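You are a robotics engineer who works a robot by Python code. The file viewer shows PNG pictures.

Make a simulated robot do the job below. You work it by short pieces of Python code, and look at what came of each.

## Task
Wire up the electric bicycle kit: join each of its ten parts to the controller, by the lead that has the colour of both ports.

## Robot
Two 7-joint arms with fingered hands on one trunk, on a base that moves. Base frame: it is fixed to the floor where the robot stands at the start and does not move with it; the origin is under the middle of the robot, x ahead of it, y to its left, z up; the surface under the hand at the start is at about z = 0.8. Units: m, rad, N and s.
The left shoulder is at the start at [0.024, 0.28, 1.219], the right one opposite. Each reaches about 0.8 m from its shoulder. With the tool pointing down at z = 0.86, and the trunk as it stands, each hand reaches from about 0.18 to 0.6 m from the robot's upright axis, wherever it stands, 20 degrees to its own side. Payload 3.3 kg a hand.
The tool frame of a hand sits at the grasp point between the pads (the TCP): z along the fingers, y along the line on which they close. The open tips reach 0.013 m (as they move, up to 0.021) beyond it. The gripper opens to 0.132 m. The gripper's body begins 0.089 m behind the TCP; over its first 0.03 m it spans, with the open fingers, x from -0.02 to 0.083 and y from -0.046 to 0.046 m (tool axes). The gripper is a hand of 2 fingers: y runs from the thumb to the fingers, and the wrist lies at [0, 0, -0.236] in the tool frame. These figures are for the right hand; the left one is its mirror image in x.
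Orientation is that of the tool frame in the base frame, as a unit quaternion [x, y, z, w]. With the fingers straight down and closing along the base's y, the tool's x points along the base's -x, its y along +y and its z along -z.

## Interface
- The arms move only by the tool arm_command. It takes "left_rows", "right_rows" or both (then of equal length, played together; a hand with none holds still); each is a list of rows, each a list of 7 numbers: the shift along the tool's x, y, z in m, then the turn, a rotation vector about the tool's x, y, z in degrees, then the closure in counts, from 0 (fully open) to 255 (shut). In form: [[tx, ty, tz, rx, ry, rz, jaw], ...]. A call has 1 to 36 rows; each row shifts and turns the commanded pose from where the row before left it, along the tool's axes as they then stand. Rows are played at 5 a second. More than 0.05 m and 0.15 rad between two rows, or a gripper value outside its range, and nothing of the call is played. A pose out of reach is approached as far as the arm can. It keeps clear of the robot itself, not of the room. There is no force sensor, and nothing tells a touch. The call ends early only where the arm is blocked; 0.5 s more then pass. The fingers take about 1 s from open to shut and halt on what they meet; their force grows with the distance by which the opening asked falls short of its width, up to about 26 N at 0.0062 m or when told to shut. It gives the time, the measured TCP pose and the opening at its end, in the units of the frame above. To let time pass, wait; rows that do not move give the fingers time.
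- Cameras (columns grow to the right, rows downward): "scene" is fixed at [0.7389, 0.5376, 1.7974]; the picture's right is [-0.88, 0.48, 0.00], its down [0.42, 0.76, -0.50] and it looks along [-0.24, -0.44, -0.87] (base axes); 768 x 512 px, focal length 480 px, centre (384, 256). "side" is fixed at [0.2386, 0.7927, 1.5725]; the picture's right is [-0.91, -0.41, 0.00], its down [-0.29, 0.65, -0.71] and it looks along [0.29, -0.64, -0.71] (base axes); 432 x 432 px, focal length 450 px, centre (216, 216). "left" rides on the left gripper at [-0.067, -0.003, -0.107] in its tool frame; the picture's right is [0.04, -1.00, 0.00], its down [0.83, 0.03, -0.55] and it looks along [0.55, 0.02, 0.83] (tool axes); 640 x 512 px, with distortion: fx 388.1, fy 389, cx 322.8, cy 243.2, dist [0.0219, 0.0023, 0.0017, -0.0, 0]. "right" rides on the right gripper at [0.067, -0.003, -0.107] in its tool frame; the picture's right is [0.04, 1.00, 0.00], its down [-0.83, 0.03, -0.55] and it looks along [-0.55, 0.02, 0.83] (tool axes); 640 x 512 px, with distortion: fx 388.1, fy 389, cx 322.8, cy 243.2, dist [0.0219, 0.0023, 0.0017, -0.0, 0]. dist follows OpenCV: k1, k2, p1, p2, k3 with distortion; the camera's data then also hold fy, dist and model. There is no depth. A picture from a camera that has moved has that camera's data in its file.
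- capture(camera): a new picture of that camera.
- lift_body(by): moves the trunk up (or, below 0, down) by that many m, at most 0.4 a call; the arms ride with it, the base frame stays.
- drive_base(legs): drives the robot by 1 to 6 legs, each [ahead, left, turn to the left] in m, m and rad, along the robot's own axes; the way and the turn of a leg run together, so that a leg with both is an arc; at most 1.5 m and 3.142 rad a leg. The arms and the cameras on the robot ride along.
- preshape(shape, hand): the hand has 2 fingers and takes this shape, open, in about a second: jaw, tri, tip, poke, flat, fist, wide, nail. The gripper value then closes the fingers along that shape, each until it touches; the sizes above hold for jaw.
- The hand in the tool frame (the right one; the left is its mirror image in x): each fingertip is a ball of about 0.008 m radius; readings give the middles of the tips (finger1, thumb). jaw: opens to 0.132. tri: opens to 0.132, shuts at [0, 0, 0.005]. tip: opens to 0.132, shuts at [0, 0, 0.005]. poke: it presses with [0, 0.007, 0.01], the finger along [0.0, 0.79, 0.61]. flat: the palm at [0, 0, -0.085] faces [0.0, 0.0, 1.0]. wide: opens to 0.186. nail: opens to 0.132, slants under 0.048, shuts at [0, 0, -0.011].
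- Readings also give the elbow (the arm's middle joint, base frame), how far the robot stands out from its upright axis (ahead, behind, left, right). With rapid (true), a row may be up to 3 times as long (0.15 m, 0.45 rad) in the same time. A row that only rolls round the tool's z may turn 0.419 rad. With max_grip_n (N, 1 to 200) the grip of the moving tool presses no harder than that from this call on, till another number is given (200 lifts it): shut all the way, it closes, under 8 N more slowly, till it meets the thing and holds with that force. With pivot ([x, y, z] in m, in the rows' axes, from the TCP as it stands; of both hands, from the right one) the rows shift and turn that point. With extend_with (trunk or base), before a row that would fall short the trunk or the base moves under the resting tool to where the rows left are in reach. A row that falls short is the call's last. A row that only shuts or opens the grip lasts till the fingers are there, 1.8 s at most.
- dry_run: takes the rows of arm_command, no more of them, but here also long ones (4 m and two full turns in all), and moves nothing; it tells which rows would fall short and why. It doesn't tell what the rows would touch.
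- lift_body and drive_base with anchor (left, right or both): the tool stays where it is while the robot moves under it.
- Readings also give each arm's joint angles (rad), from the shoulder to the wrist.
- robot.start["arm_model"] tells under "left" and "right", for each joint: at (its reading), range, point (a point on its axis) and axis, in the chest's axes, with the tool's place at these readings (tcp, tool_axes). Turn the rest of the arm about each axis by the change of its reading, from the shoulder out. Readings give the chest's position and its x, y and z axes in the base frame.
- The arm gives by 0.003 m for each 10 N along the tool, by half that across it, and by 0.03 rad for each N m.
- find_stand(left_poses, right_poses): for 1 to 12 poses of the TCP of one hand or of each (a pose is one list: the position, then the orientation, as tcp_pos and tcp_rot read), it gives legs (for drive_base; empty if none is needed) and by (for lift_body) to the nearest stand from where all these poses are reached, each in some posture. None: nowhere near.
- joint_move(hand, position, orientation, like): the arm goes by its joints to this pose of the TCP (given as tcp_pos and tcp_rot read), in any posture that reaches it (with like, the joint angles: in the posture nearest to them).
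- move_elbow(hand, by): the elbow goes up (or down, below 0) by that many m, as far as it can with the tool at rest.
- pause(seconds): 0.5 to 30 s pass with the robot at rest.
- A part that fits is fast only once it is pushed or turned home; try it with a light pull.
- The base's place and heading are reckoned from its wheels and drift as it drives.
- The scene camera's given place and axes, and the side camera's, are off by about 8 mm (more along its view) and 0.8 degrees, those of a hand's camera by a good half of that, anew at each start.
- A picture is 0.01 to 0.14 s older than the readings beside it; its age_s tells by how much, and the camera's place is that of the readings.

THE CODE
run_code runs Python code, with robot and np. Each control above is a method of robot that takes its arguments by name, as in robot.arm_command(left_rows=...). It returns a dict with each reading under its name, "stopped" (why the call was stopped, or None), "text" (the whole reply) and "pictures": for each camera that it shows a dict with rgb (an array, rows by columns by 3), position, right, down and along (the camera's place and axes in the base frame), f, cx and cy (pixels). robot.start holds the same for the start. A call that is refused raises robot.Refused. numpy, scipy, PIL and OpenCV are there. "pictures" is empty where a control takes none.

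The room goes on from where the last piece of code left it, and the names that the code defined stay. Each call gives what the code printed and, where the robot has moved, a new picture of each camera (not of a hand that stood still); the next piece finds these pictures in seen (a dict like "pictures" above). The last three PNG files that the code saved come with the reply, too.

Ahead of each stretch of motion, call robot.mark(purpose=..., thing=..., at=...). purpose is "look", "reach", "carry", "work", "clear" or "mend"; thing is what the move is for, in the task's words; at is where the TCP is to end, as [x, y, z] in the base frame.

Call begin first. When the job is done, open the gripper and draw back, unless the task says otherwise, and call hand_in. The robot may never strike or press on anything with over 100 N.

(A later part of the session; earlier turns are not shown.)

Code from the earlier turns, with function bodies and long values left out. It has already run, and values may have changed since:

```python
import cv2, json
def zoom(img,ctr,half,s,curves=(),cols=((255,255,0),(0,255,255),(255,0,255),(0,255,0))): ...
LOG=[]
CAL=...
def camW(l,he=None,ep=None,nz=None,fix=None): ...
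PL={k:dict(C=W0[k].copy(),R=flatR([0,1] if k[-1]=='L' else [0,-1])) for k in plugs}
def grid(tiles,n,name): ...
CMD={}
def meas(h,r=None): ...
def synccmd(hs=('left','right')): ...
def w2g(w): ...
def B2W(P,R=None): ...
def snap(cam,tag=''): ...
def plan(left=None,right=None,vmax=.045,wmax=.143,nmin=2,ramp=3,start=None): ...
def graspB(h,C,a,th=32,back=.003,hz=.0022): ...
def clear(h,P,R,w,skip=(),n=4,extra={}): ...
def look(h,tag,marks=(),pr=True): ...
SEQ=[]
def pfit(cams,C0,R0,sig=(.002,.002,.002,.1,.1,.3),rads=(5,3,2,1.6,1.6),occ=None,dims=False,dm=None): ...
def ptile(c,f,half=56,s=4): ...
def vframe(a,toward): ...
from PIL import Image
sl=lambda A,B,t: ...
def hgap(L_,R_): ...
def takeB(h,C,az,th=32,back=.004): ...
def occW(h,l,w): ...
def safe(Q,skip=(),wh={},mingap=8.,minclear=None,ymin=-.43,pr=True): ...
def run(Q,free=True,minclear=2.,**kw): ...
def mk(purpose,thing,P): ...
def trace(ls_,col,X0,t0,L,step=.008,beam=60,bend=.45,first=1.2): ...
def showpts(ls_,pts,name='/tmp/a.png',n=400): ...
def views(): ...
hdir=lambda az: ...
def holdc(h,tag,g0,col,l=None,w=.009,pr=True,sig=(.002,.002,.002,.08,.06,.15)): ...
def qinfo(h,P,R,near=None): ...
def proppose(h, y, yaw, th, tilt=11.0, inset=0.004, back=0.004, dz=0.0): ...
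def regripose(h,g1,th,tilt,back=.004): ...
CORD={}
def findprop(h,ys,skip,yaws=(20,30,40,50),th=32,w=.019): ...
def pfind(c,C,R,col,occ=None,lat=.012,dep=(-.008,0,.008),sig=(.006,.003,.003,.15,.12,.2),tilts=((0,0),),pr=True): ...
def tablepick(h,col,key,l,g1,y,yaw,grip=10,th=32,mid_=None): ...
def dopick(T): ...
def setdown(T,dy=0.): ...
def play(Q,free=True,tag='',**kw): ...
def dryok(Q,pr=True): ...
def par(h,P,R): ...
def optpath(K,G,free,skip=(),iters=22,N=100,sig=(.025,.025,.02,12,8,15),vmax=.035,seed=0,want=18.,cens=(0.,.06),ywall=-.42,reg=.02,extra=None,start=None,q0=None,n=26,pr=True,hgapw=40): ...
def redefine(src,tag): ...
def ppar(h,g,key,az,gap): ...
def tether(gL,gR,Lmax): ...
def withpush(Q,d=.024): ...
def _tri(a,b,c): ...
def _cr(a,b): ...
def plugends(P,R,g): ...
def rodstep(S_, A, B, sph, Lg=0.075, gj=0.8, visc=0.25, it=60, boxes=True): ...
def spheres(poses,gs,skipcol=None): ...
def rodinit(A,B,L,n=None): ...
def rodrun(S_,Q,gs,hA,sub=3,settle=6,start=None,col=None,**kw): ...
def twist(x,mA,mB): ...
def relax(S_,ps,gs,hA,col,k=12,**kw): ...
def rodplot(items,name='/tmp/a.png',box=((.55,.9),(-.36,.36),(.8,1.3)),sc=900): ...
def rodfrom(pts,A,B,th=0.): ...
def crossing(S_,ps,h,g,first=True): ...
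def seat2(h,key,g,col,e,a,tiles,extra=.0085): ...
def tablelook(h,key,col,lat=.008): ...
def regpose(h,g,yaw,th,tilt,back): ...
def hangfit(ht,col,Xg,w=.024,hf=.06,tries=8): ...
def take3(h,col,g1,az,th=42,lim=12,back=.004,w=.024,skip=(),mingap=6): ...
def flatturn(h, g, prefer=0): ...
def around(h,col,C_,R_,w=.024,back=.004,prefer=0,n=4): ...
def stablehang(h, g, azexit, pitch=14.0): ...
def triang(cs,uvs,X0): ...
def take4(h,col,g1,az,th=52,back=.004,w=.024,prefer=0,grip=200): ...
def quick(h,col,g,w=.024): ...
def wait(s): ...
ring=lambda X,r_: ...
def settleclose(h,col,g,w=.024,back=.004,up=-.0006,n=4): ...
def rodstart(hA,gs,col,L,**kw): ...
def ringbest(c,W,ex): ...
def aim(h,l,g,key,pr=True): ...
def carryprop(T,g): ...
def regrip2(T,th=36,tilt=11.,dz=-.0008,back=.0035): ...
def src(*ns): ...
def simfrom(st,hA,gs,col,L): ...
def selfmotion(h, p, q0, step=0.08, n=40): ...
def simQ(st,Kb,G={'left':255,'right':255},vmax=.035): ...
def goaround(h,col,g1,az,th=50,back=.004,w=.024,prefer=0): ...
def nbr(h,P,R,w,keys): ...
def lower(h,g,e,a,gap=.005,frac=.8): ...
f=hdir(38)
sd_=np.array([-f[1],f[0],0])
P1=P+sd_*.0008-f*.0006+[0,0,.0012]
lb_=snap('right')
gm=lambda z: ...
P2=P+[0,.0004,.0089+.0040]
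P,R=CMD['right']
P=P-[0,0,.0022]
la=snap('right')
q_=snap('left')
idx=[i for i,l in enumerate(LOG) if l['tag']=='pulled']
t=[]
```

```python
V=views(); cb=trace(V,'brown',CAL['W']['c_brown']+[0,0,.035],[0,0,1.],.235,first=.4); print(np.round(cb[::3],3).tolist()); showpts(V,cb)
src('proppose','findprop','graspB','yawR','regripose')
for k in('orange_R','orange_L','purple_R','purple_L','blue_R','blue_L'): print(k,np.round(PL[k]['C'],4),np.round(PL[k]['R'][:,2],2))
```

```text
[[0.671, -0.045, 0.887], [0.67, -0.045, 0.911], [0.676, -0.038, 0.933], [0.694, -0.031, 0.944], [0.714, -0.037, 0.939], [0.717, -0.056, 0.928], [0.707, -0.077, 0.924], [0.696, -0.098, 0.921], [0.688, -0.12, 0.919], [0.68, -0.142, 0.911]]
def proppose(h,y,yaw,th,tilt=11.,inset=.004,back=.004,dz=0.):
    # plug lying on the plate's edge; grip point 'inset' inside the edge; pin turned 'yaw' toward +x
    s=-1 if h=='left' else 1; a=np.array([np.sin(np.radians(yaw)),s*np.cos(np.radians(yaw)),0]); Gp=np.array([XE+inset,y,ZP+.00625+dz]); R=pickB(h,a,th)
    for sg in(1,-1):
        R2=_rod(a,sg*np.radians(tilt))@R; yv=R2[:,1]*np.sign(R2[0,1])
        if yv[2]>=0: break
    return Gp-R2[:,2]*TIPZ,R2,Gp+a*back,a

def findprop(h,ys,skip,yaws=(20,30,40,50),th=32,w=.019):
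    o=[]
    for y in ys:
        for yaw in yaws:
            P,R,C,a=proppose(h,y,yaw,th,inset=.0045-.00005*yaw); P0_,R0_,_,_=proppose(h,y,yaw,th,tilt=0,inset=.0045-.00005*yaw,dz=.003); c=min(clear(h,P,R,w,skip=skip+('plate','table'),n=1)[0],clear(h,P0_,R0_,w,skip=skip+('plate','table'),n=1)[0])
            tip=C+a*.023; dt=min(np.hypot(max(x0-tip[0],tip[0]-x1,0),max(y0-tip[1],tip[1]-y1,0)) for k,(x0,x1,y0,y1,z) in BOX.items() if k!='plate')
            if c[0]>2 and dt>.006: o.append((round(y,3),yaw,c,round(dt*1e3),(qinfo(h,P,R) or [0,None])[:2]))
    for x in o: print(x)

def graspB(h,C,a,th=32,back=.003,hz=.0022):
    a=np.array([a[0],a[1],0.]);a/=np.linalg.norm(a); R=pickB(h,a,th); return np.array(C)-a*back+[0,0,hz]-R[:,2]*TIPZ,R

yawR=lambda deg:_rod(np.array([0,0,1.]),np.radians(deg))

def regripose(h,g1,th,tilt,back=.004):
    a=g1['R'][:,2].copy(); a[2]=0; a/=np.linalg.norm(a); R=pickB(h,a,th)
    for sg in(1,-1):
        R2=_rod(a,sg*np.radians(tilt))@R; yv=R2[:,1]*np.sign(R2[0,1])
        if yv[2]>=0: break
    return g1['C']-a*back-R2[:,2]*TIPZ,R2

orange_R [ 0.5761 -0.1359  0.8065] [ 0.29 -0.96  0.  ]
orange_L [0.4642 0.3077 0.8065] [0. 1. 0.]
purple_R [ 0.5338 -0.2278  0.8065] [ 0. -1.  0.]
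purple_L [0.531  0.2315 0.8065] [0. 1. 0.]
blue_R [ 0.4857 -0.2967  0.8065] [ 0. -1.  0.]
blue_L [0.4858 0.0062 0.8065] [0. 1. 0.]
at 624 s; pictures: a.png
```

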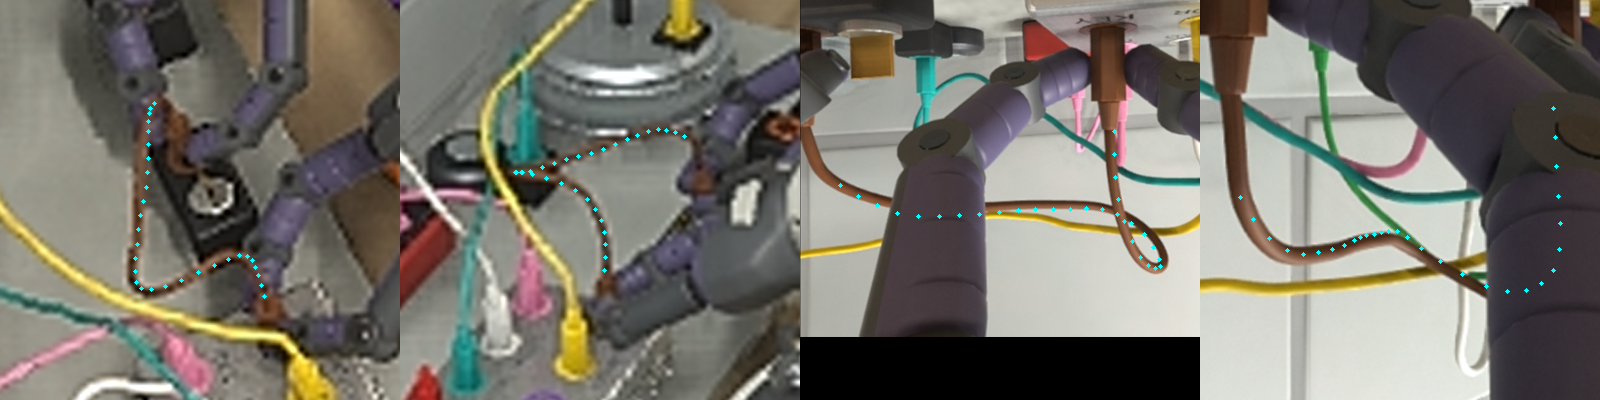

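```python
CORD['brown']=np.vstack([cb,[[.674,-.157,.898],[.6695,-.162,.888],[.6685,-.163,.879]]])
sk=('orange_R',)
findprop('left',np.arange(-.10,-.23,-.02),sk,yaws=(20,30,40))
g1=PL['orange_R']; Pg,Rg=graspB('left',g1['C'],g1['R'][:,2],32,.0035,.0002); print(np.round(par('left',Pg,Rg),3),qinfo('left',Pg,Rg),clear('left',Pg,Rg,.0175,skip=sk))
for h in CMD: print(h,np.round(par(h,*CMD[h]),3))
```

```text
(np.float64(-0.12), 40, (4.0, 'ctrl', 'flink'), 13, ([0.5, -0.0, -1.3, 1.4, 0.1, -0.6, 2.0], 0.37))
(np.float64(-0.14), 40, (5.9, 'keyblk', 'fknuck'), 13, ([0.6, -0.1, -1.4, 1.3, 0.1, -0.6, 2.0], 0.31))
(np.float64(-0.16), 40, (4.9, 'keyblk', 'fknuck'), 13, ([0.6, -0.2, -1.4, 1.2, 0.1, -0.6, 2.0], 0.24))
(np.float64(-0.18), 40, (4.9, 'keyblk', 'fknuck'), 26, ([0.6, -0.2, -1.4, 1.1, 0.1, -0.6, 2.0], 0.17))
(np.float64(-0.2), 40, (4.9, 'keyblk', 'fknuck'), 19, ([0.6, -0.3, -1.5, 1.0, 0.1, -0.6, 2.1], 0.09))
[  0.574  -0.129   0.809 -73.301  32.     -0.   ] ([0.6, -0.0, -1.1, 1.3, -0.6, -0.3, 2.1], 0.4, [0.37, 0.27, 0.98]) [(-1.6, 'table', 'fnail'), (9.8, 'plate', 'fknuck'), (31.5, 'ctrl', 'fmid'), (41.2, 'keyblk', 'fknuck')]
left [  0.669  -0.045   0.869  -2.31   36.493 182.056]
right [  0.668  -0.163   0.864  38.42   39.167 178.089]
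at 624 s; pictures: none, as the robot has not moved
```

```python
for yaw in(28,34,40):
    P_,R_,C_,a_=proppose('left',-.14,yaw,40,tilt=12,inset=.0045-.00005*yaw); P0_,R0_,_,_=proppose('left',-.14,yaw,32,tilt=0,inset=.0045-.00005*yaw,dz=.003); print(yaw,clear('left',P_,R_,.019,skip=sk+('plate','table'),n=1),clear('left',P0_,R0_,.019,skip=sk+('plate','table'),n=1))
synccmd(); l0=par('left',*CMD['left']); r0=par('right',*CMD['right'])
hv=par('left',Pg-Rg[:,2]*.012+[0,0,.022],Rg); print(np.round(hv,3))
KL=np.array([l0+[-.016,.0005,.004,0,0,0],[.622,-.04,.895,-9,35,178],[.585,-.035,.925,-30,30,125],[.567,-.075,.895,-58,30,50],hv])
KR=np.array([r0+[-.013,-.0105,.004,0,0,0],[.636,-.19,.89,35,38,179],[.62,-.21,.92,28,36,180],[.613,-.218,.932,25,35,180],[.612,-.22,.935,24,35,180]])
Q,Kb=optpath({'left':KL,'right':KR},{'left':w2g(.0175),'right':[w2g(.018),w2g(.02),w2g(.024),w2g(.024),w2g(.024)]},{'left':[1,2,3]},iters=14,reg=.2,cens=(0.,.03))
safe(Q,ymin=-.44); print(dryok(Q))
```

```text
28 [(0.7, 'keyblk', 'fknuck')] [(-1.4, 'keyblk', 'fknuck')]
34 [(3.4, 'keyblk', 'fknuck')] [(2.1, 'keyblk', 'fknuck')]
40 [(6.5, 'keyblk', 'fknuck')] [(5.9, 'keyblk', 'fknuck')]
[  0.571  -0.119   0.837 -73.301  32.     -0.   ]
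left end q [0.54, -0.01, -0.92, 1.38, -0.75, -0.42, 2.03] elbow [0.36, 0.27, 0.97] min y 0.229 margin 0.13
   clearance 4.1 (mid 42.3) body 0.028
right end q [-0.22, 0.95, -0.11, 2.51, -0.58, -0.92, -0.26] elbow [0.29, -0.51, 1.04] min y -0.514 margin 0.08
   clearance 5.4 (mid 36.1) body 0.123
   gap 54 {'leftlen': 2.5, 'leftlim': 0.8, 'rightlen': 0.6, 'rightlim': 87.8, 'rightelb': 85.4, 't': 2.0}
cost 179.4 -> 179.3 8 s
left [[0.654, -0.045, 0.873, -3.0, 36.0, 182.0], [0.624, -0.039, 0.895, -10.0, 36.0, 172.0], [0.585, -0.039, 0.92, -30.0, 31.0, 125.0], [0.569, -0.076, 0.894, -57.0, 31.0, 50.0], [0.571, -0.119, 0.837, -73.0, 32.0, -0.0]]
right [[0.655, -0.174, 0.868, 38.0, 39.0, 178.0], [0.636, -0.19, 0.89, 35.0, 38.0, 179.0], [0.62, -0.21, 0.92, 28.0, 36.0, 180.0], [0.613, -0.218, 0.932, 25.0, 35.0, 180.0], [0.612, -0.22, 0.935, 24.0, 35.0, 180.0]]
left n22 margin 0.23(q2) end [0.55, -0.0, -0.93, 1.38, -0.75, -0.42, 2.04] elbow y 0.23..0.35 z>0.97 clear ((3.0, 'c_brown', 'tball'), 0)
right n22 margin 0.00(q4) end [-0.21, 1.02, -0.19, 2.51, -0.45, -0.93, -0.3] elbow y -0.52..-0.41 z>0.96 clear ((4.4, 'p_brown', 'fball'), 0)
arm gap 0.089 hand gap ((51.7, 'fmid', 'fknuck'), 0)
UNSAFE ['right reach', 'right joint limit', 'right elbow at wall']
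right hand would fall short: row 15 (row 15: joint 4 at its end (1 is at the shoulder); short by 0.003 m and 0.0 rad; the last pose is in reach with the trunk moved by 0.05 m; with extend_with the robot looks for a place from which the rows are in reach)
False
at 624 s; pictures: scene, side
```

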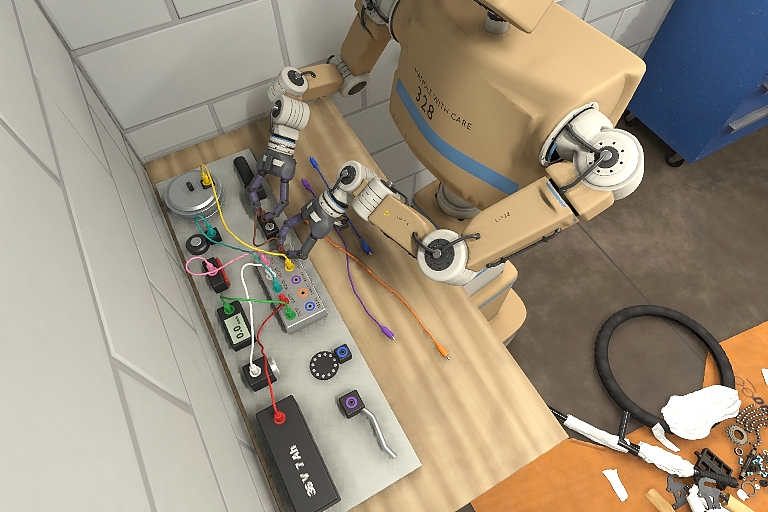

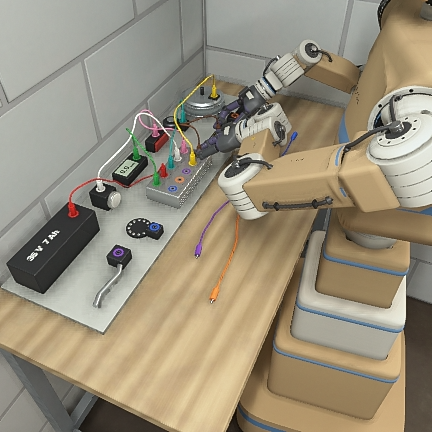

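```python
Pq_,Rq_,_,_=proppose('left',-.14,38,40,tilt=12)
KR=np.array([r0+[-.013,-.0105,.004,0,0,0],[.650,-.188,.882,30,36,179],[.655,-.205,.898,18,33,180],[.662,-.218,.905,10,30,180],[.665,-.222,.907,7,30,180]])
KL=Kb['left']
Q,Kb=optpath({'left':KL,'right':KR},{'left':w2g(.0175),'right':[w2g(.018),w2g(.02),w2g(.024),w2g(.024),w2g(.024)]},{'right':[1,2,3,(4,(.015,.015,.015,10,8,10))]},iters=14,reg=.3,cens=(0.,.03))
safe(Q,ymin=-.44); print(dryok(Q))
for P_,R_ in((Pg,Rg),(Pq_,Rq_),(Pq_+[0,0,.06],Rq_)): print(hgap((P_,R_,.018),(*Q['right'][-1][:2],.024)))
```

```text
left end q [0.54, -0.01, -0.92, 1.38, -0.75, -0.42, 2.03] elbow [0.36, 0.27, 0.97] min y 0.229 margin 0.13
   clearance 3.9 (mid 40.7) body 0.028
right end q [-0.29, 0.17, 0.01, 2.32, -0.17, -0.94, -1.31] elbow [0.22, -0.34, 0.93] min y -0.411 margin 0.27
   clearance 5.2 (mid 19.6) body 0.110
   gap 54 {'leftlen': 2.5, 'leftlim': 0.9, 'rightlen': 0.7, 't': 2.0}
cost 10.4 -> 6.4 10 s
left [[0.654, -0.045, 0.873, -3.0, 36.0, 182.0], [0.624, -0.039, 0.895, -10.0, 36.0, 172.0], [0.585, -0.039, 0.92, -30.0, 31.0, 125.0], [0.569, -0.076, 0.894, -57.0, 31.0, 50.0], [0.571, -0.119, 0.837, -73.0, 32.0, -0.0]]
right [[0.655, -0.174, 0.868, 38.0, 39.0, 178.0], [0.646, -0.192, 0.882, 30.0, 34.0, 178.0], [0.653, -0.214, 0.895, 20.0, 31.0, 180.0], [0.668, -0.222, 0.903, 13.0, 31.0, 182.0], [0.665, -0.224, 0.905, 12.0, 29.0, 180.0]]
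left n23 margin 0.22(q2) end [0.55, -0.0, -0.93, 1.38, -0.75, -0.42, 2.04] elbow y 0.23..0.35 z>0.97 clear ((2.5, 'c_brown', 'tball'), 0)
right n23 margin 0.19(q4) end [-0.29, 0.19, -0.01, 2.32, -0.14, -0.93, -1.3] elbow y -0.41..-0.34 z>0.94 clear ((4.5, 'p_brown', 'tball'), 0)
arm gap 0.089 hand gap ((50.7, 'fmid', 'fknuck'), 0)
True
(98.3, 'cam', 'fmid')
(49.2, 'cam', 'fprox')
(43.1, 'tknuck', 'fmid')
at 624 s; pictures: scene, side
```

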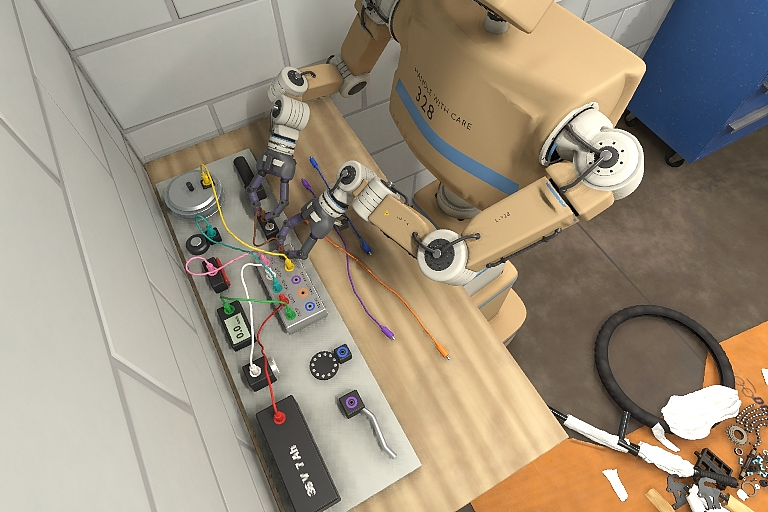

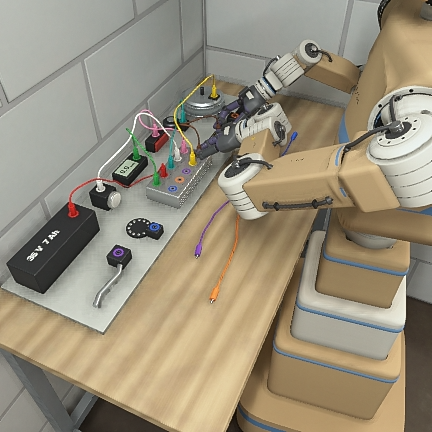

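```python
mk('reach','orange lead',hv[:3]); run(Q,ymin=-.44,pr=False)
l,g1=tablelook('left','orange_R','orange'); print(np.round(g1['C']-PL['orange_R']['C'],4))
```

```text
left meas-cmd mm [-2.1 -0.4 -0.8] mrad [-5.1  4.1  1.2] w 0.0177 q [0.5, -0.04, -0.86, 1.38, -0.78, -0.46, 1.98]
right meas-cmd mm [ 0.5 -0.9 -0.8] mrad [ 1.8  3.2 -6. ] w 0.0246 q [-0.28, -0.02, 0.18, 2.33, -0.39, -0.93, -1.33]
orange C [ 0.5777 -0.1372  0.8062] axis [ 0.25 -0.97 -0.01] 99/143 col 0.33
[ 0.0016 -0.0013 -0.0003]
at 629 s; pictures: scene, right, left, side, a.png
```

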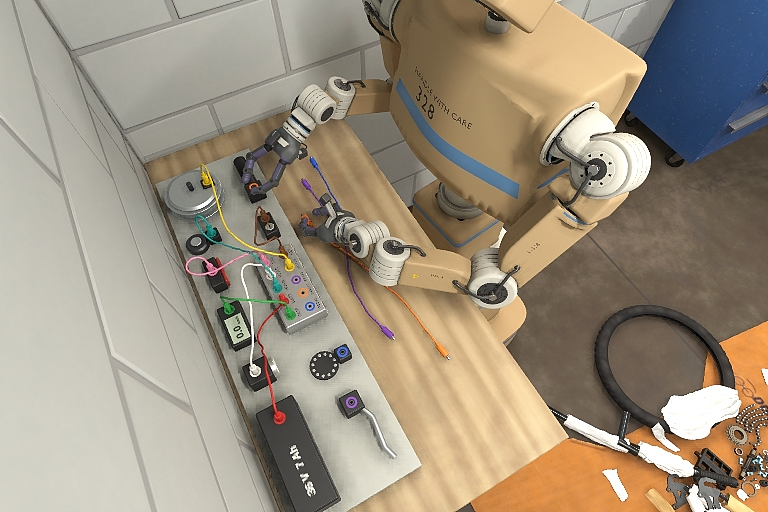

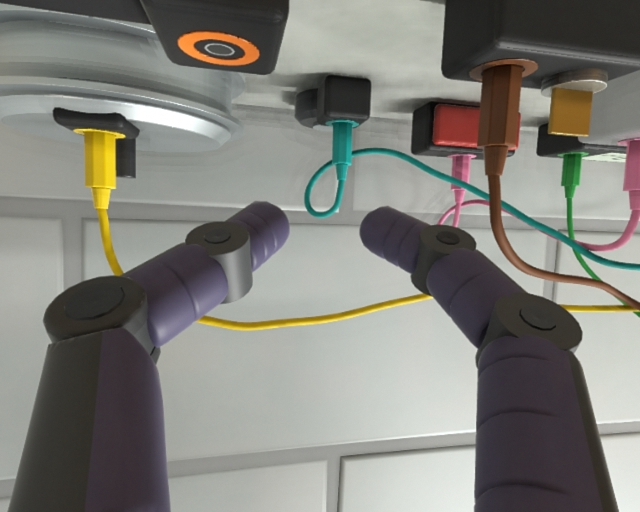

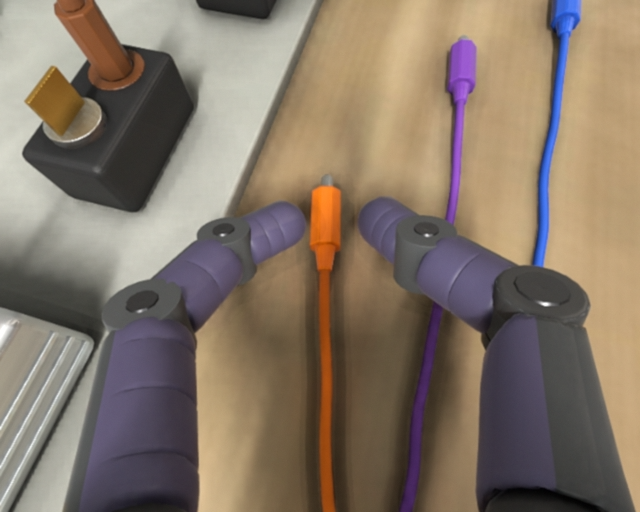

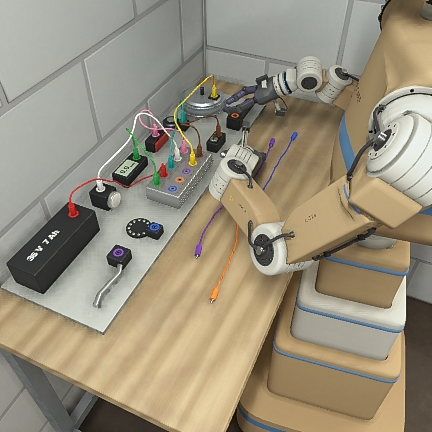

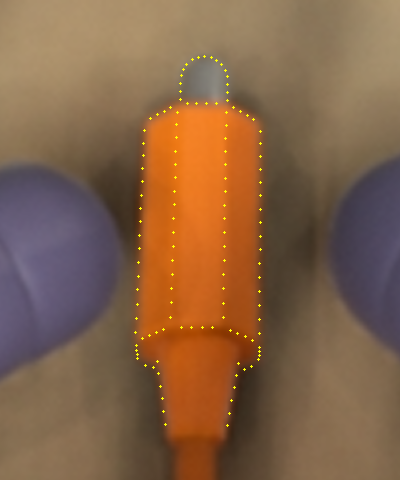

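```python
T=tablepick('left','orange','orange_R',l,g1,-.136,40,mid_=lambda Pg,Rg,Pq,Rq:[(Pg+(Pq-Pg)*[.45,.45,0]+[0,0,.022],sl(Rg,Rq,.7),255.)]); print(T['ok'])
Qc=plan(left=T['KC'],vmax=.022,ramp=1,start={'left':(T['Pg'],T['Rg'])}); print(dryok({'left':T['Q1']['left']+Qc['left']}))
```

```text
left vis-cmd mm [ 0.1  0.4 -1.4] mrad [-1.4  2.4  0. ]
left n9 margin 0.25(q2) end [0.39, -0.15, -0.99, 1.3, -0.17, -0.6, 1.85] elbow y 0.23..0.26 z>0.96 clear ((8.7, 'keyblk', 'fknuck'), 8)
arm gap 0.102 hand gap ((73.7, 'cam', 'fmid'), 8)
plate clearance on the carry 1.1
True
True
at 629 s; pictures: scene, side
```

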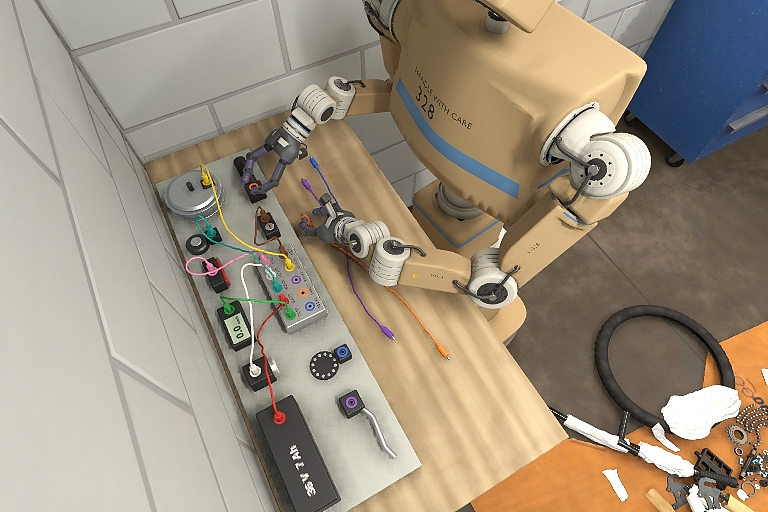

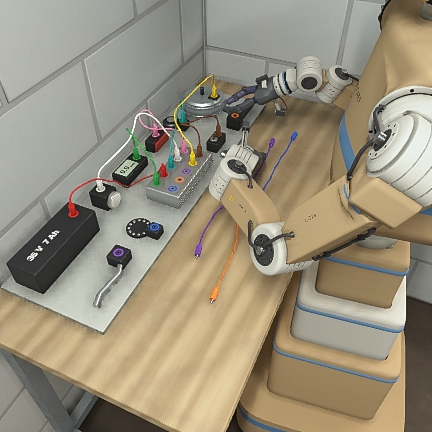

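```python
dopick(T)
```

```text
left meas-cmd mm [ 0.3 -0.1  3.8] mrad [ 4.9 -7.   6.4] w 0.0178 q [0.53, -0.08, -0.89, 1.2, -0.74, -0.36, 1.87]
left meas-cmd mm [-0.5 -0.7  2.6] mrad [ 1.3 -3.1  2.4] w 0.0097 q [0.53, -0.09, -0.89, 1.19, -0.74, -0.36, 1.87]
ball z 0.8104 -> 0.8092 [[0.0002, 0.0102, 0.0052], [-0.0002, -0.0138, 0.0045]]
left meas-cmd mm [-0.9  0.7  1.1] mrad [ 7.3 -1.2  3.7] w 0.0094 q [0.5, -0.09, -1.17, 1.35, -0.13, -0.61, 2.05]
at        up -4.1 side -0.6 along 4.9 theta 32.5 yaw -0.4 roll 1.4 (89/124) col 0.43 w 0.0094
shut      up -3.6 side -1.4 along 4.6 theta 31.8 yaw 0.8 roll -0.2 (77/103) col 0.45 w 0.0094
propped   up -3.3 side -0.9 along 4.5 theta 33.1 yaw -0.6 roll -1.4 (76/104) col 0.98 w 0.0094
plug [ 0.623  -0.1386  0.817 ] want [ 0.6236 -0.1391  0.8164]
at 633 s; pictures: scene, left, side, a.png
```

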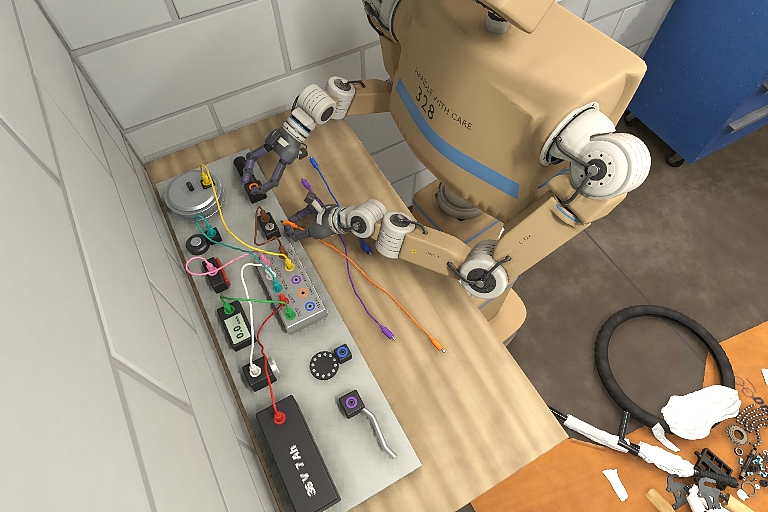

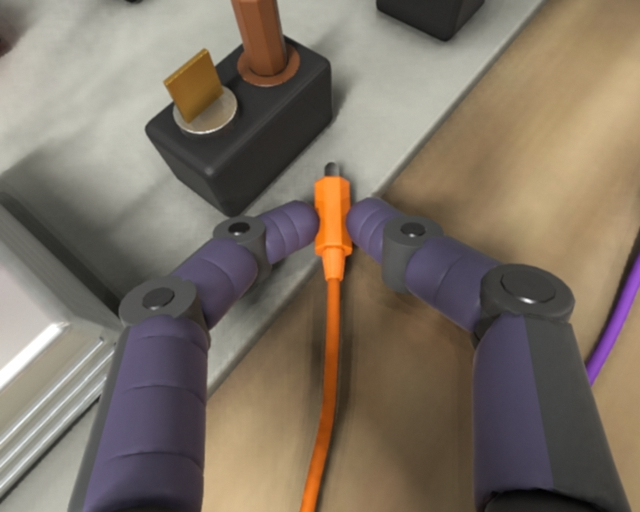

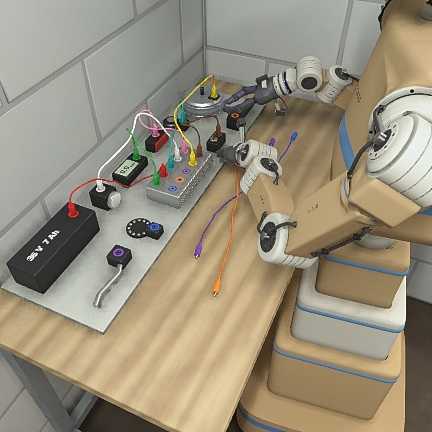

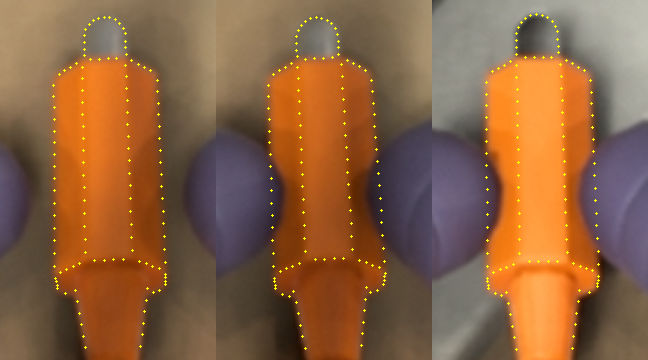

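```python
g2=setdown(T); grid(SEQ,1,'/tmp/a.png')
for th,tl in((40,12),(44,12),(46,14)):
    Pt,Rt=regripose('left',g2,th,tl,.0035); print(th,tl,clear('left',Pt-[0,0,.0008],Rt,.018,skip=('table',),n=2),qinfo('left',Pt,Rt))
```

```text
move [ 0.6 -0.4 -0.6] [(8.2, 'keyblk', 'fnail'), (8.8, 'ctrl', 'fmid')]
left meas-cmd mm [-0.5  0.4  1.8] mrad [ 7.  -4.1  1.7] w 0.0175 q [0.5, -0.09, -1.17, 1.34, -0.13, -0.61, 2.04]
orange C [ 0.6228 -0.1396  0.8164] axis [ 0.58 -0.82  0.  ] 117/146 col 0.84
40 12 [(0.4, 'plate', 'fnail'), (5.3, 'keyblk', 'fknuck')] ([0.7, -0.1, -1.3, 1.3, -0.2, -0.8, 2.1], 0.28, [0.38, 0.24, 0.99])
44 12 [(0.1, 'plate', 'fnail'), (4.7, 'keyblk', 'fknuck')] ([0.7, -0.2, -1.3, 1.3, -0.2, -0.8, 2.1], 0.24, [0.38, 0.23, 1.0])
46 14 [(0.6, 'plate', 'fnail'), (4.9, 'keyblk', 'fknuck')] ([0.7, -0.2, -1.3, 1.3, -0.2, -0.9, 2.1], 0.21, [0.38, 0.22, 1.0])
at 635 s; pictures: scene, left, side, a.png
```

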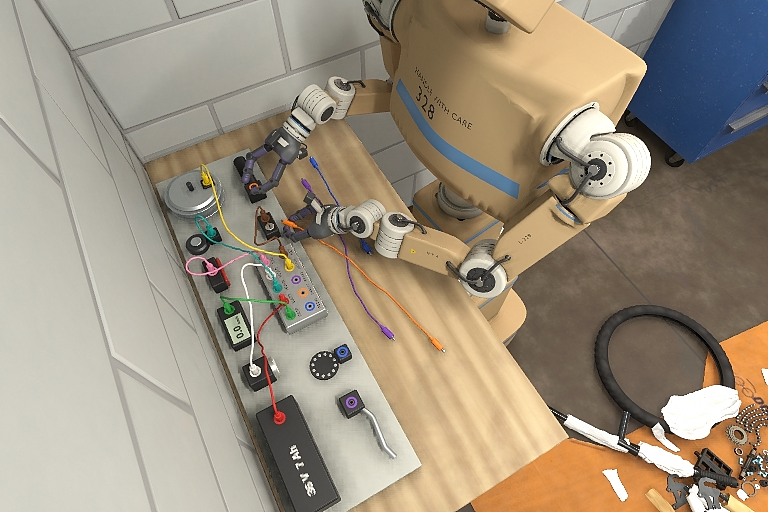

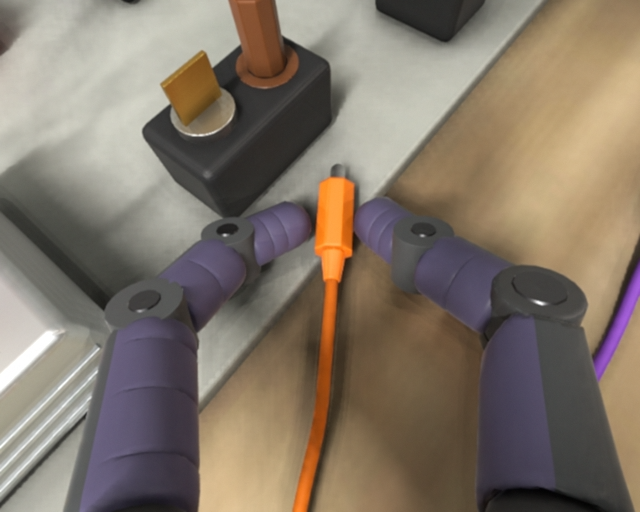

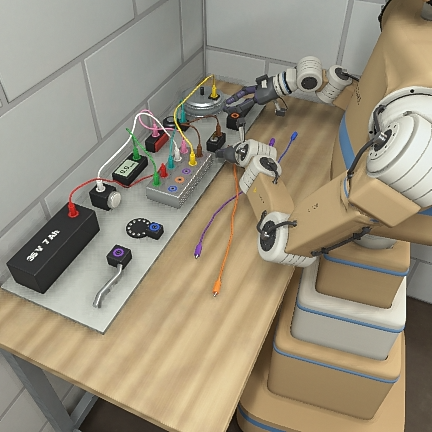

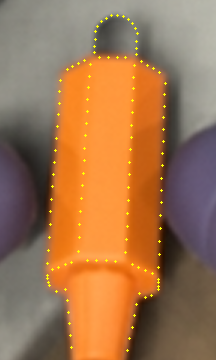

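```python
SEQ.clear(); gL=regrip2(T,th=42,tilt=12,back=.004); grid(SEQ,3,'/tmp/a.png')
```

```text
left vis-cmd mm [0.1 0.8 0.9] mrad [10.1 -5.2  1.3]
[(0.5, 'plate', 'fnail'), (5.4, 'keyblk', 'fknuck')]
left meas-cmd mm [-1.1 -1.7  1.8] mrad [-2.7 -3.   0.7] w 0.0169 q [0.66, -0.14, -1.32, 1.32, -0.19, -0.83, 2.1]
around    up -0.4 side -0.3 along 3.9 theta 41.5 yaw -0.1 roll 11.9 (110/149) col 0.86 w 0.0169
left meas-cmd mm [ 1.1 -3.   2.7] mrad [-2.  -5.5  1.7] w 0.0139 q [0.66, -0.14, -1.32, 1.32, -0.19, -0.83, 2.1]
shut      up 0.6 side 0.0 along 2.8 theta 41.5 yaw -1.8 roll 7.3 (92/125) col 0.98 w 0.0139
at 637 s; pictures: scene, left, side, a.png
```

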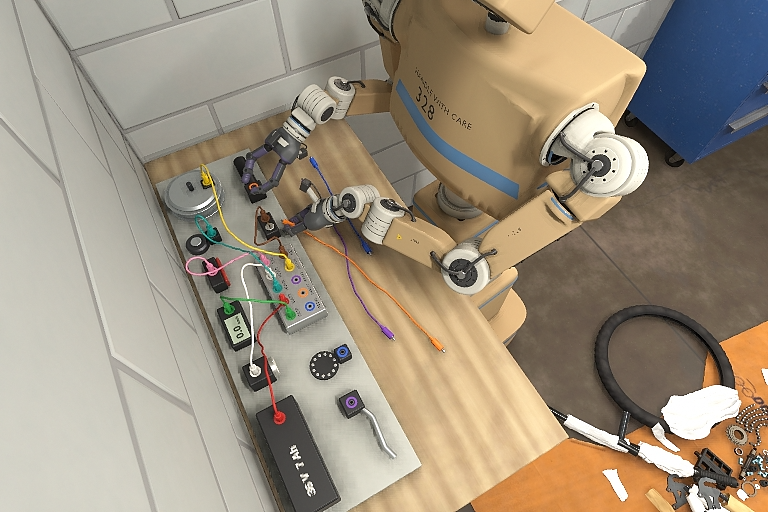

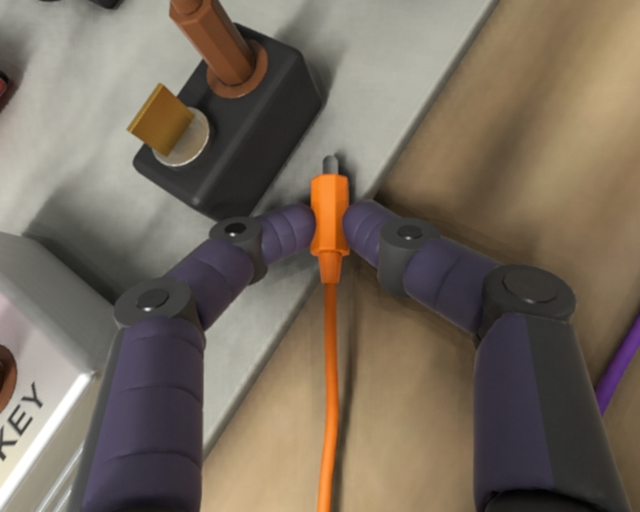

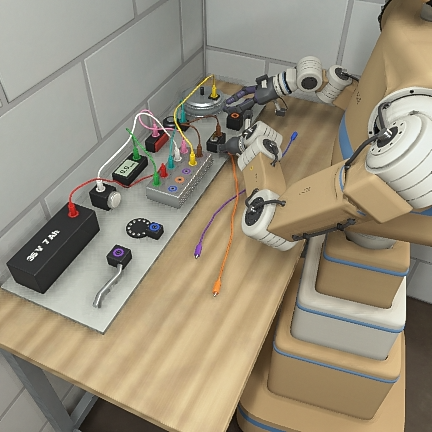

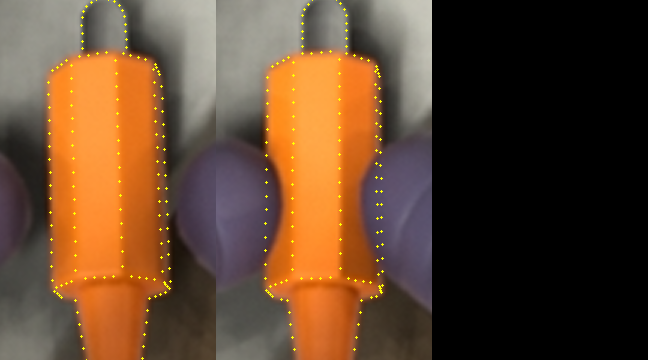

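```python
synccmd(('left',))
Rh=stablehang('left',gL,68,13); ph=par('left',np.array([.568,-.03,1.315]),Rh); print(np.round(ph,2))
s0=par('left',*CMD['left']); r0=par('right',*CMD['right'])
KL=np.array([s0+[-.006,.004,.04,0,-2,1],[.582,-.11,.97,-62,24,36],[.548,-.08,1.12,-73,3,66],np.r_[.545,-.055,1.25,ph[3:]+[-5,0,0]],ph])
Xh=np.array([.594,.036,.885]); ho=par('right',*takeB('right',Xh-hdir(48)*.068,48,50)); print(np.round(ho,3))
KR=np.array([r0+[0,0,.001,0,0,0],[.655,-.215,.912,14,29,180],[.612,-.16,.925,26,30,180],[.575,-.075,.908,41,36,180],ho])
Q,Kb=optpath({'left':KL,'right':KR},{'left':255,'right':w2g(.024)},{'left':[1,2,3],'right':[1,2,3]},skip=('orange_L','orange_R'),vmax=.032,iters=16,reg=.4,cens=(0.,.03))
print(len(Q['left'])); safe(Q,skip=('plate',)); print(dryok(Q))
```

```text
[  0.57  -0.03   1.32 -69.73  -9.69  81.3 ]
[  0.546  -0.017   0.892  48.     40.    180.   ]
left end q [1.25, 0.42, -0.85, 2.16, -0.48, -0.26, 1.72] elbow [0.44, 0.41, 1.14] min y 0.236 margin 0.20
   clearance 10.5 (mid 40.1) body 0.064
right end q [0.11, 0.34, -0.53, 2.37, -1.02, -1.16, -0.43] elbow [0.33, -0.35, 0.94] min y -0.394 margin 0.23
   clearance 21.7 (mid 21.7) body 0.020
   gap 51 {'leftlen': 3.1, 'leftlim': 0.3, 'rightlen': 1.5, 'rightlim': 0.3, 't': 1.7}
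cost 19.6 -> 8.3 11 s
left [[0.613, -0.133, 0.861, -44.0, 39.0, 17.0], [0.585, -0.112, 0.97, -60.0, 24.0, 36.0], [0.545, -0.083, 1.121, -73.0, 3.0, 64.0], [0.547, -0.057, 1.25, -75.0, -9.0, 81.0], [0.568, -0.03, 1.315, -70.0, -10.0, 81.0]]
right [[0.665, -0.225, 0.906, 11.0, 29.0, 180.0], [0.659, -0.219, 0.907, 17.0, 27.0, 179.0], [0.628, -0.157, 0.91, 32.0, 25.0, 182.0], [0.592, -0.069, 0.895, 46.0, 35.0, 179.0], [0.546, -0.017, 0.892, 48.0, 40.0, 180.0]]
19
left n19 margin 0.26(q2) end [1.25, 0.42, -0.85, 2.16, -0.48, -0.26, 1.72] elbow y 0.23..0.41 z>0.99 clear ((12.0, 'keyblk', 'fknuck'), 0)
right n19 margin 0.15(q4) end [0.11, 0.34, -0.52, 2.37, -1.02, -1.16, -0.43] elbow y -0.39..-0.29 z>0.93 clear ((18.0, 'p_brown.cord', 'tnail'), 11)
arm gap 0.078 hand gap ((46.4, 'tnail', 'fmid'), 3)
True
at 637 s; pictures: scene, side
```

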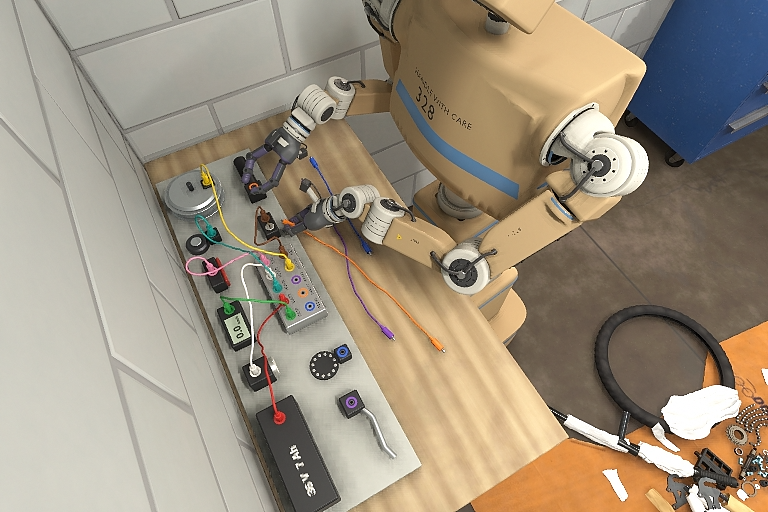

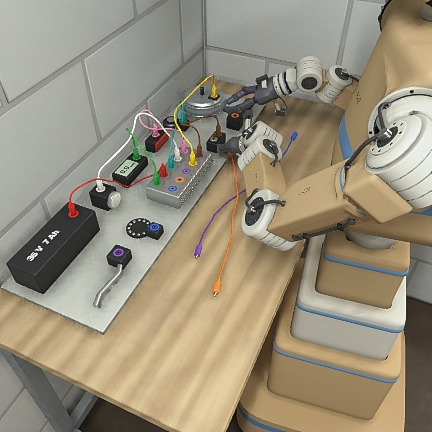

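```python
Q,_=optpath(Kb,{'left':255,'right':w2g(.024)},{},skip=('orange_L','orange_R'),vmax=.026,pr=False); print(len(Q['left'])); assert dryok(Q)
mk('carry','orange lead',ph[:3]); r=play(Q,max_grip_n=20); assert not r['stopped']
wait(2.5)
SEQ.clear(); gL2=holdc('left','lifted',gL,'orange')
g1,X=hangfit('right','orange',np.array([.594,.03,.885])); print(np.round(g1['C'],4),np.round(g1['R'][:,2],2),g1['good'])
c=camW(LOG[-1]); SEQ.append(ptile(c,g1,(36,60),3)); grid(SEQ,2,'/tmp/a.png')
```

```text
22
left meas-cmd mm [ 0.   3.1 -2.5] mrad [-6.9  7.  -0.8] w 0.0111 q [1.24, 0.43, -0.85, 2.18, -0.48, -0.27, 1.72]
right meas-cmd mm [-0.9  1.1 -0.5] mrad [ 5.1 -3.5 -7. ] w 0.0246 q [-0.04, 0.2, -0.37, 2.38, -1.02, -1.17, -0.65]
lifted    up -1.7 side -0.3 along 4.3 theta 42.5 yaw 0.7 roll 3.0 (84/121) col 1.00 w 0.0111
orange hangs at [0.583 0.005 0.887] score 16.4 views 3
orange hangs at [0.583 0.005 0.887] score 16.5 views 3
orange C [0.5899 0.0093 0.8901] axis [-0.06  0.05 -1.  ] 33/67 col 0.53
[0.5899 0.0093 0.8901] [-0.06  0.05 -1.  ] 33
at 645 s; pictures: scene, right, left, side, a.png
```

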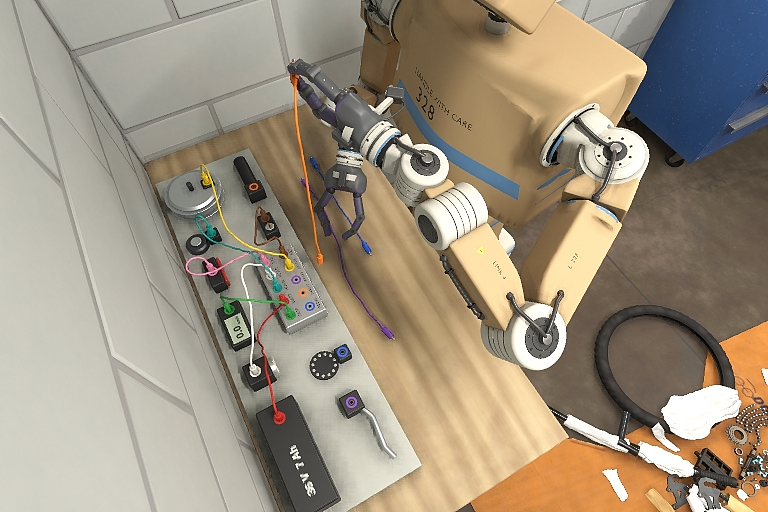

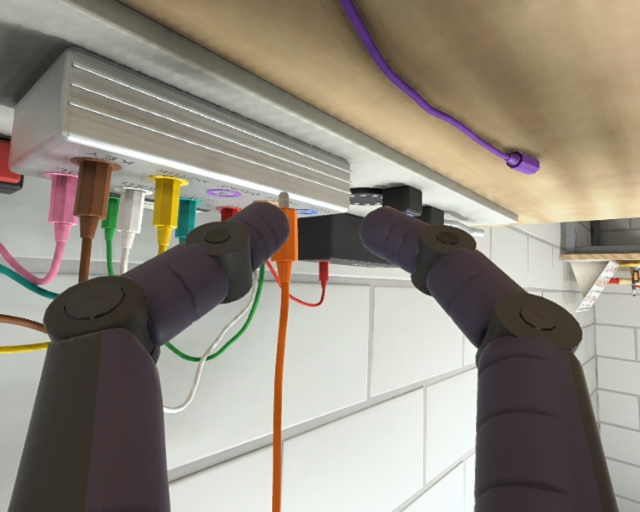

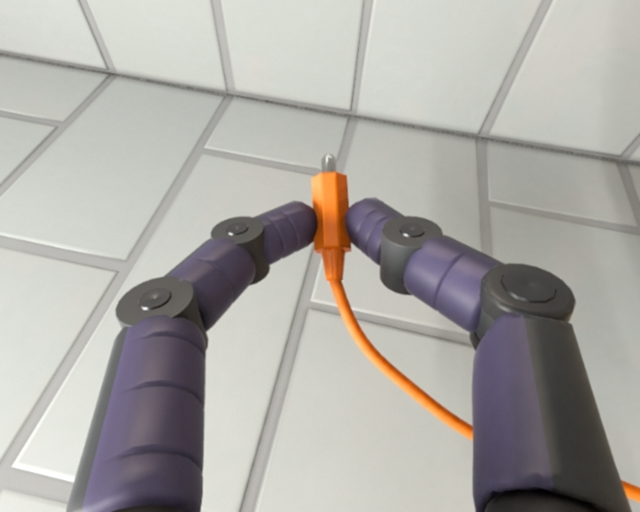

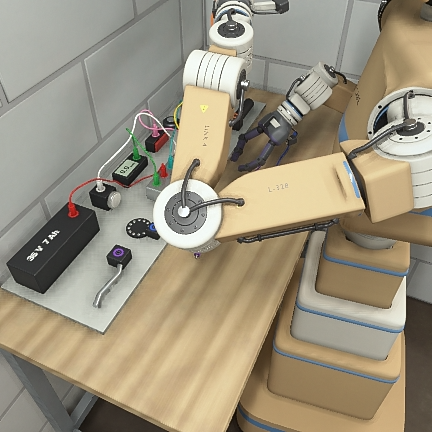

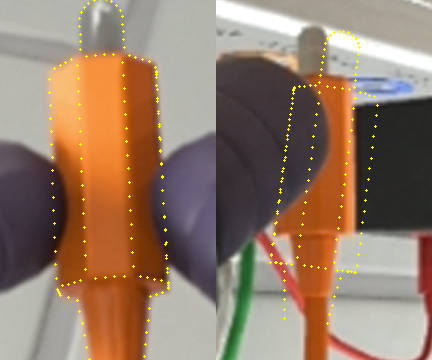

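```python
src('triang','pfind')
gL=gL2; t=[]
for i in range(3):
    wait(.5); q=snap('right'); t.append(zoom(q['c']['rgb'],(285,240),(30,60),6))
s_=snap('scene'); t.append(zoom(s_['c']['rgb'],(320,255),(10,20),18)); grid(t,4,'/tmp/a.png')
```

```text
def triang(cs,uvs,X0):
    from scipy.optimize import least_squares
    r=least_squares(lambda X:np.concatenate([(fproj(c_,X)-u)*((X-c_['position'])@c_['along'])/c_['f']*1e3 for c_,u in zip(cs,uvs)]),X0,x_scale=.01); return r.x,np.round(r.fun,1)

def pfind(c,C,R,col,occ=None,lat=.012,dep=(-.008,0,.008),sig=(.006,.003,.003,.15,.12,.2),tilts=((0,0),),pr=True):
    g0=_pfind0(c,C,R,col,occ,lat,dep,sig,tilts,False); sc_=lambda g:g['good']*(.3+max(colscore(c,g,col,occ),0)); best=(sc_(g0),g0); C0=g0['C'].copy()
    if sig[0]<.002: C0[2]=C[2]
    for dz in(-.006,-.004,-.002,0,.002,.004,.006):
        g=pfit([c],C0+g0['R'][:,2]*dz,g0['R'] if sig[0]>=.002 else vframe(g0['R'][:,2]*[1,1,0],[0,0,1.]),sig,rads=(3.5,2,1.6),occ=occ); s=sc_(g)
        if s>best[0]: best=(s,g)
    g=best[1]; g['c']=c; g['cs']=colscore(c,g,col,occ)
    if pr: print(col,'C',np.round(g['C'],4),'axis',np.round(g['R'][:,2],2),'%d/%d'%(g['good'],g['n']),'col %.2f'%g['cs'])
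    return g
at 647 s; pictures: scene, side, a.png
```

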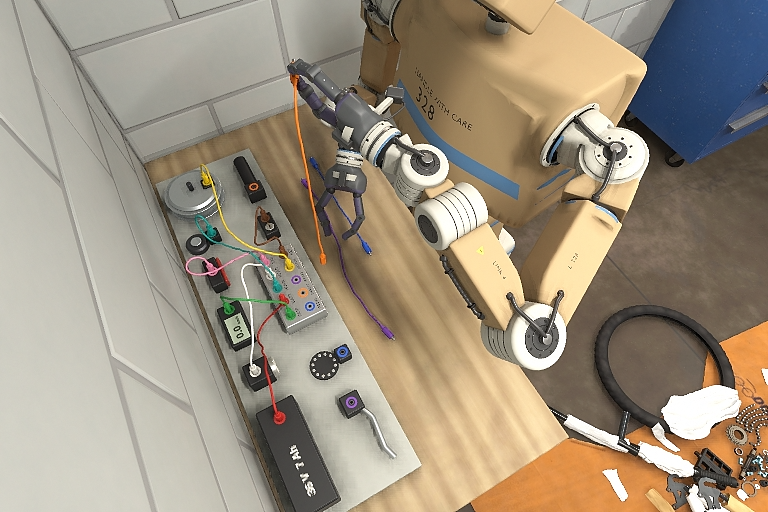

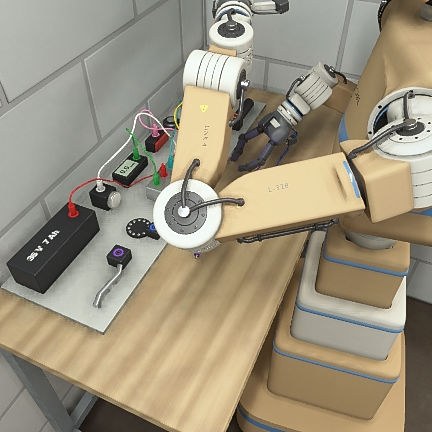

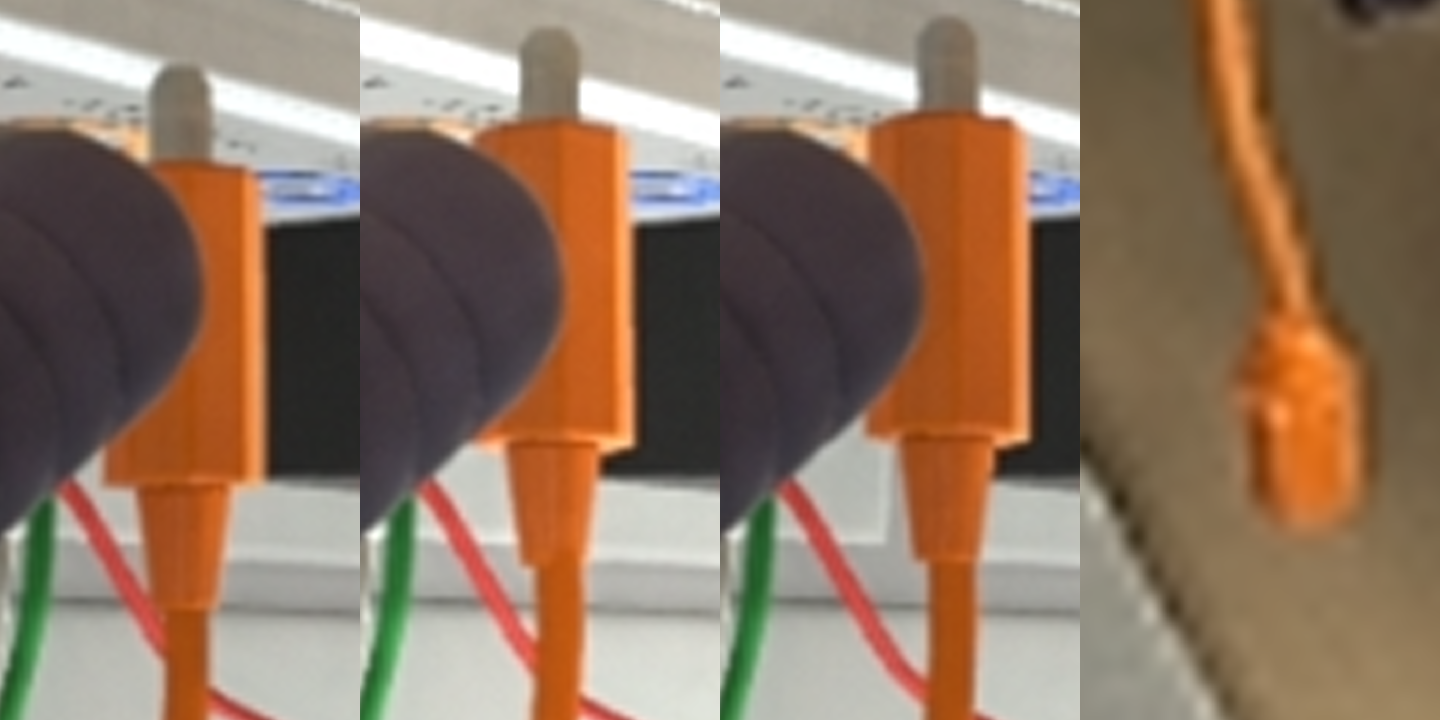

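```python
SEQ.clear(); gL2=holdc('left','now',gL,'orange'); wait(2.)
lr=look('right','v',pr=False); c=camW(lr); sc_=camW(s_)
X,res=triang([c,sc_],[np.array([255+228/6,180+275/6]),np.array([310+222/18,235+440/18])],np.array([.585,.007,.887])); print(np.round(X,4),res)
g1=pfind(c,X,vframe([0,0,-1.],X-c['position']),'orange',occ=occW('right',lr,.024),lat=.005,dep=(-.004,0,.004),sig=(.0025,.003,.003,.05,.08,.2)); SEQ.append(ptile(c,g1,(36,60),3))
for i in range(3):
    wait(.5); q=snap('right'); q['nz']=lr['nz']; c=camW(q); g1=pfit([c],g1['C'],g1['R'],(.003,.003,.003,.05,.05,.15),rads=(7,4,2.5,1.6),occ=occW('right',q,.024)); print(np.round(g1['C'],4),g1['good']); SEQ.append(ptile(c,g1,(36,60),3))
gL2=holdc('left','now',gL,'orange'); grid(SEQ,6,'/tmp/a.png')
for az in(35,40,45,50,55,60,65):
    Pa,Ra=takeB('right',g1['C'],az,50); print(az,np.round(np.degrees(flatturn('right',dict(C=Ra.T@(g1['C']-Pa),R=Ra.T@g1['R'])))),end='; ')
```

```text
now       up -3.1 side 0.1 along 4.9 theta 44.5 yaw 2.4 roll 3.3 (90/122) col 0.94 w 0.0113
[0.6029 0.0256 0.8794] [ 0.5 -0.1 -0.4 -0.2]
orange C [0.5937 0.0234 0.8803] axis [ 0.06  0.02 -1.  ] 108/141 col 0.99
[0.5937 0.023  0.8803] 108
[0.5937 0.0229 0.8803] 99
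[0.5939 0.0229 0.8802] 98
now       up -3.4 side 0.2 along 5.2 theta 43.9 yaw 2.4 roll 3.2 (89/114) col 0.99 w 0.0113
35 21.0; 40 -19.0; 45 -14.0; 50 -9.0; 55 -4.0; 60 1.0; 65 6.0;
at 656 s; pictures: scene, side, a.png
```

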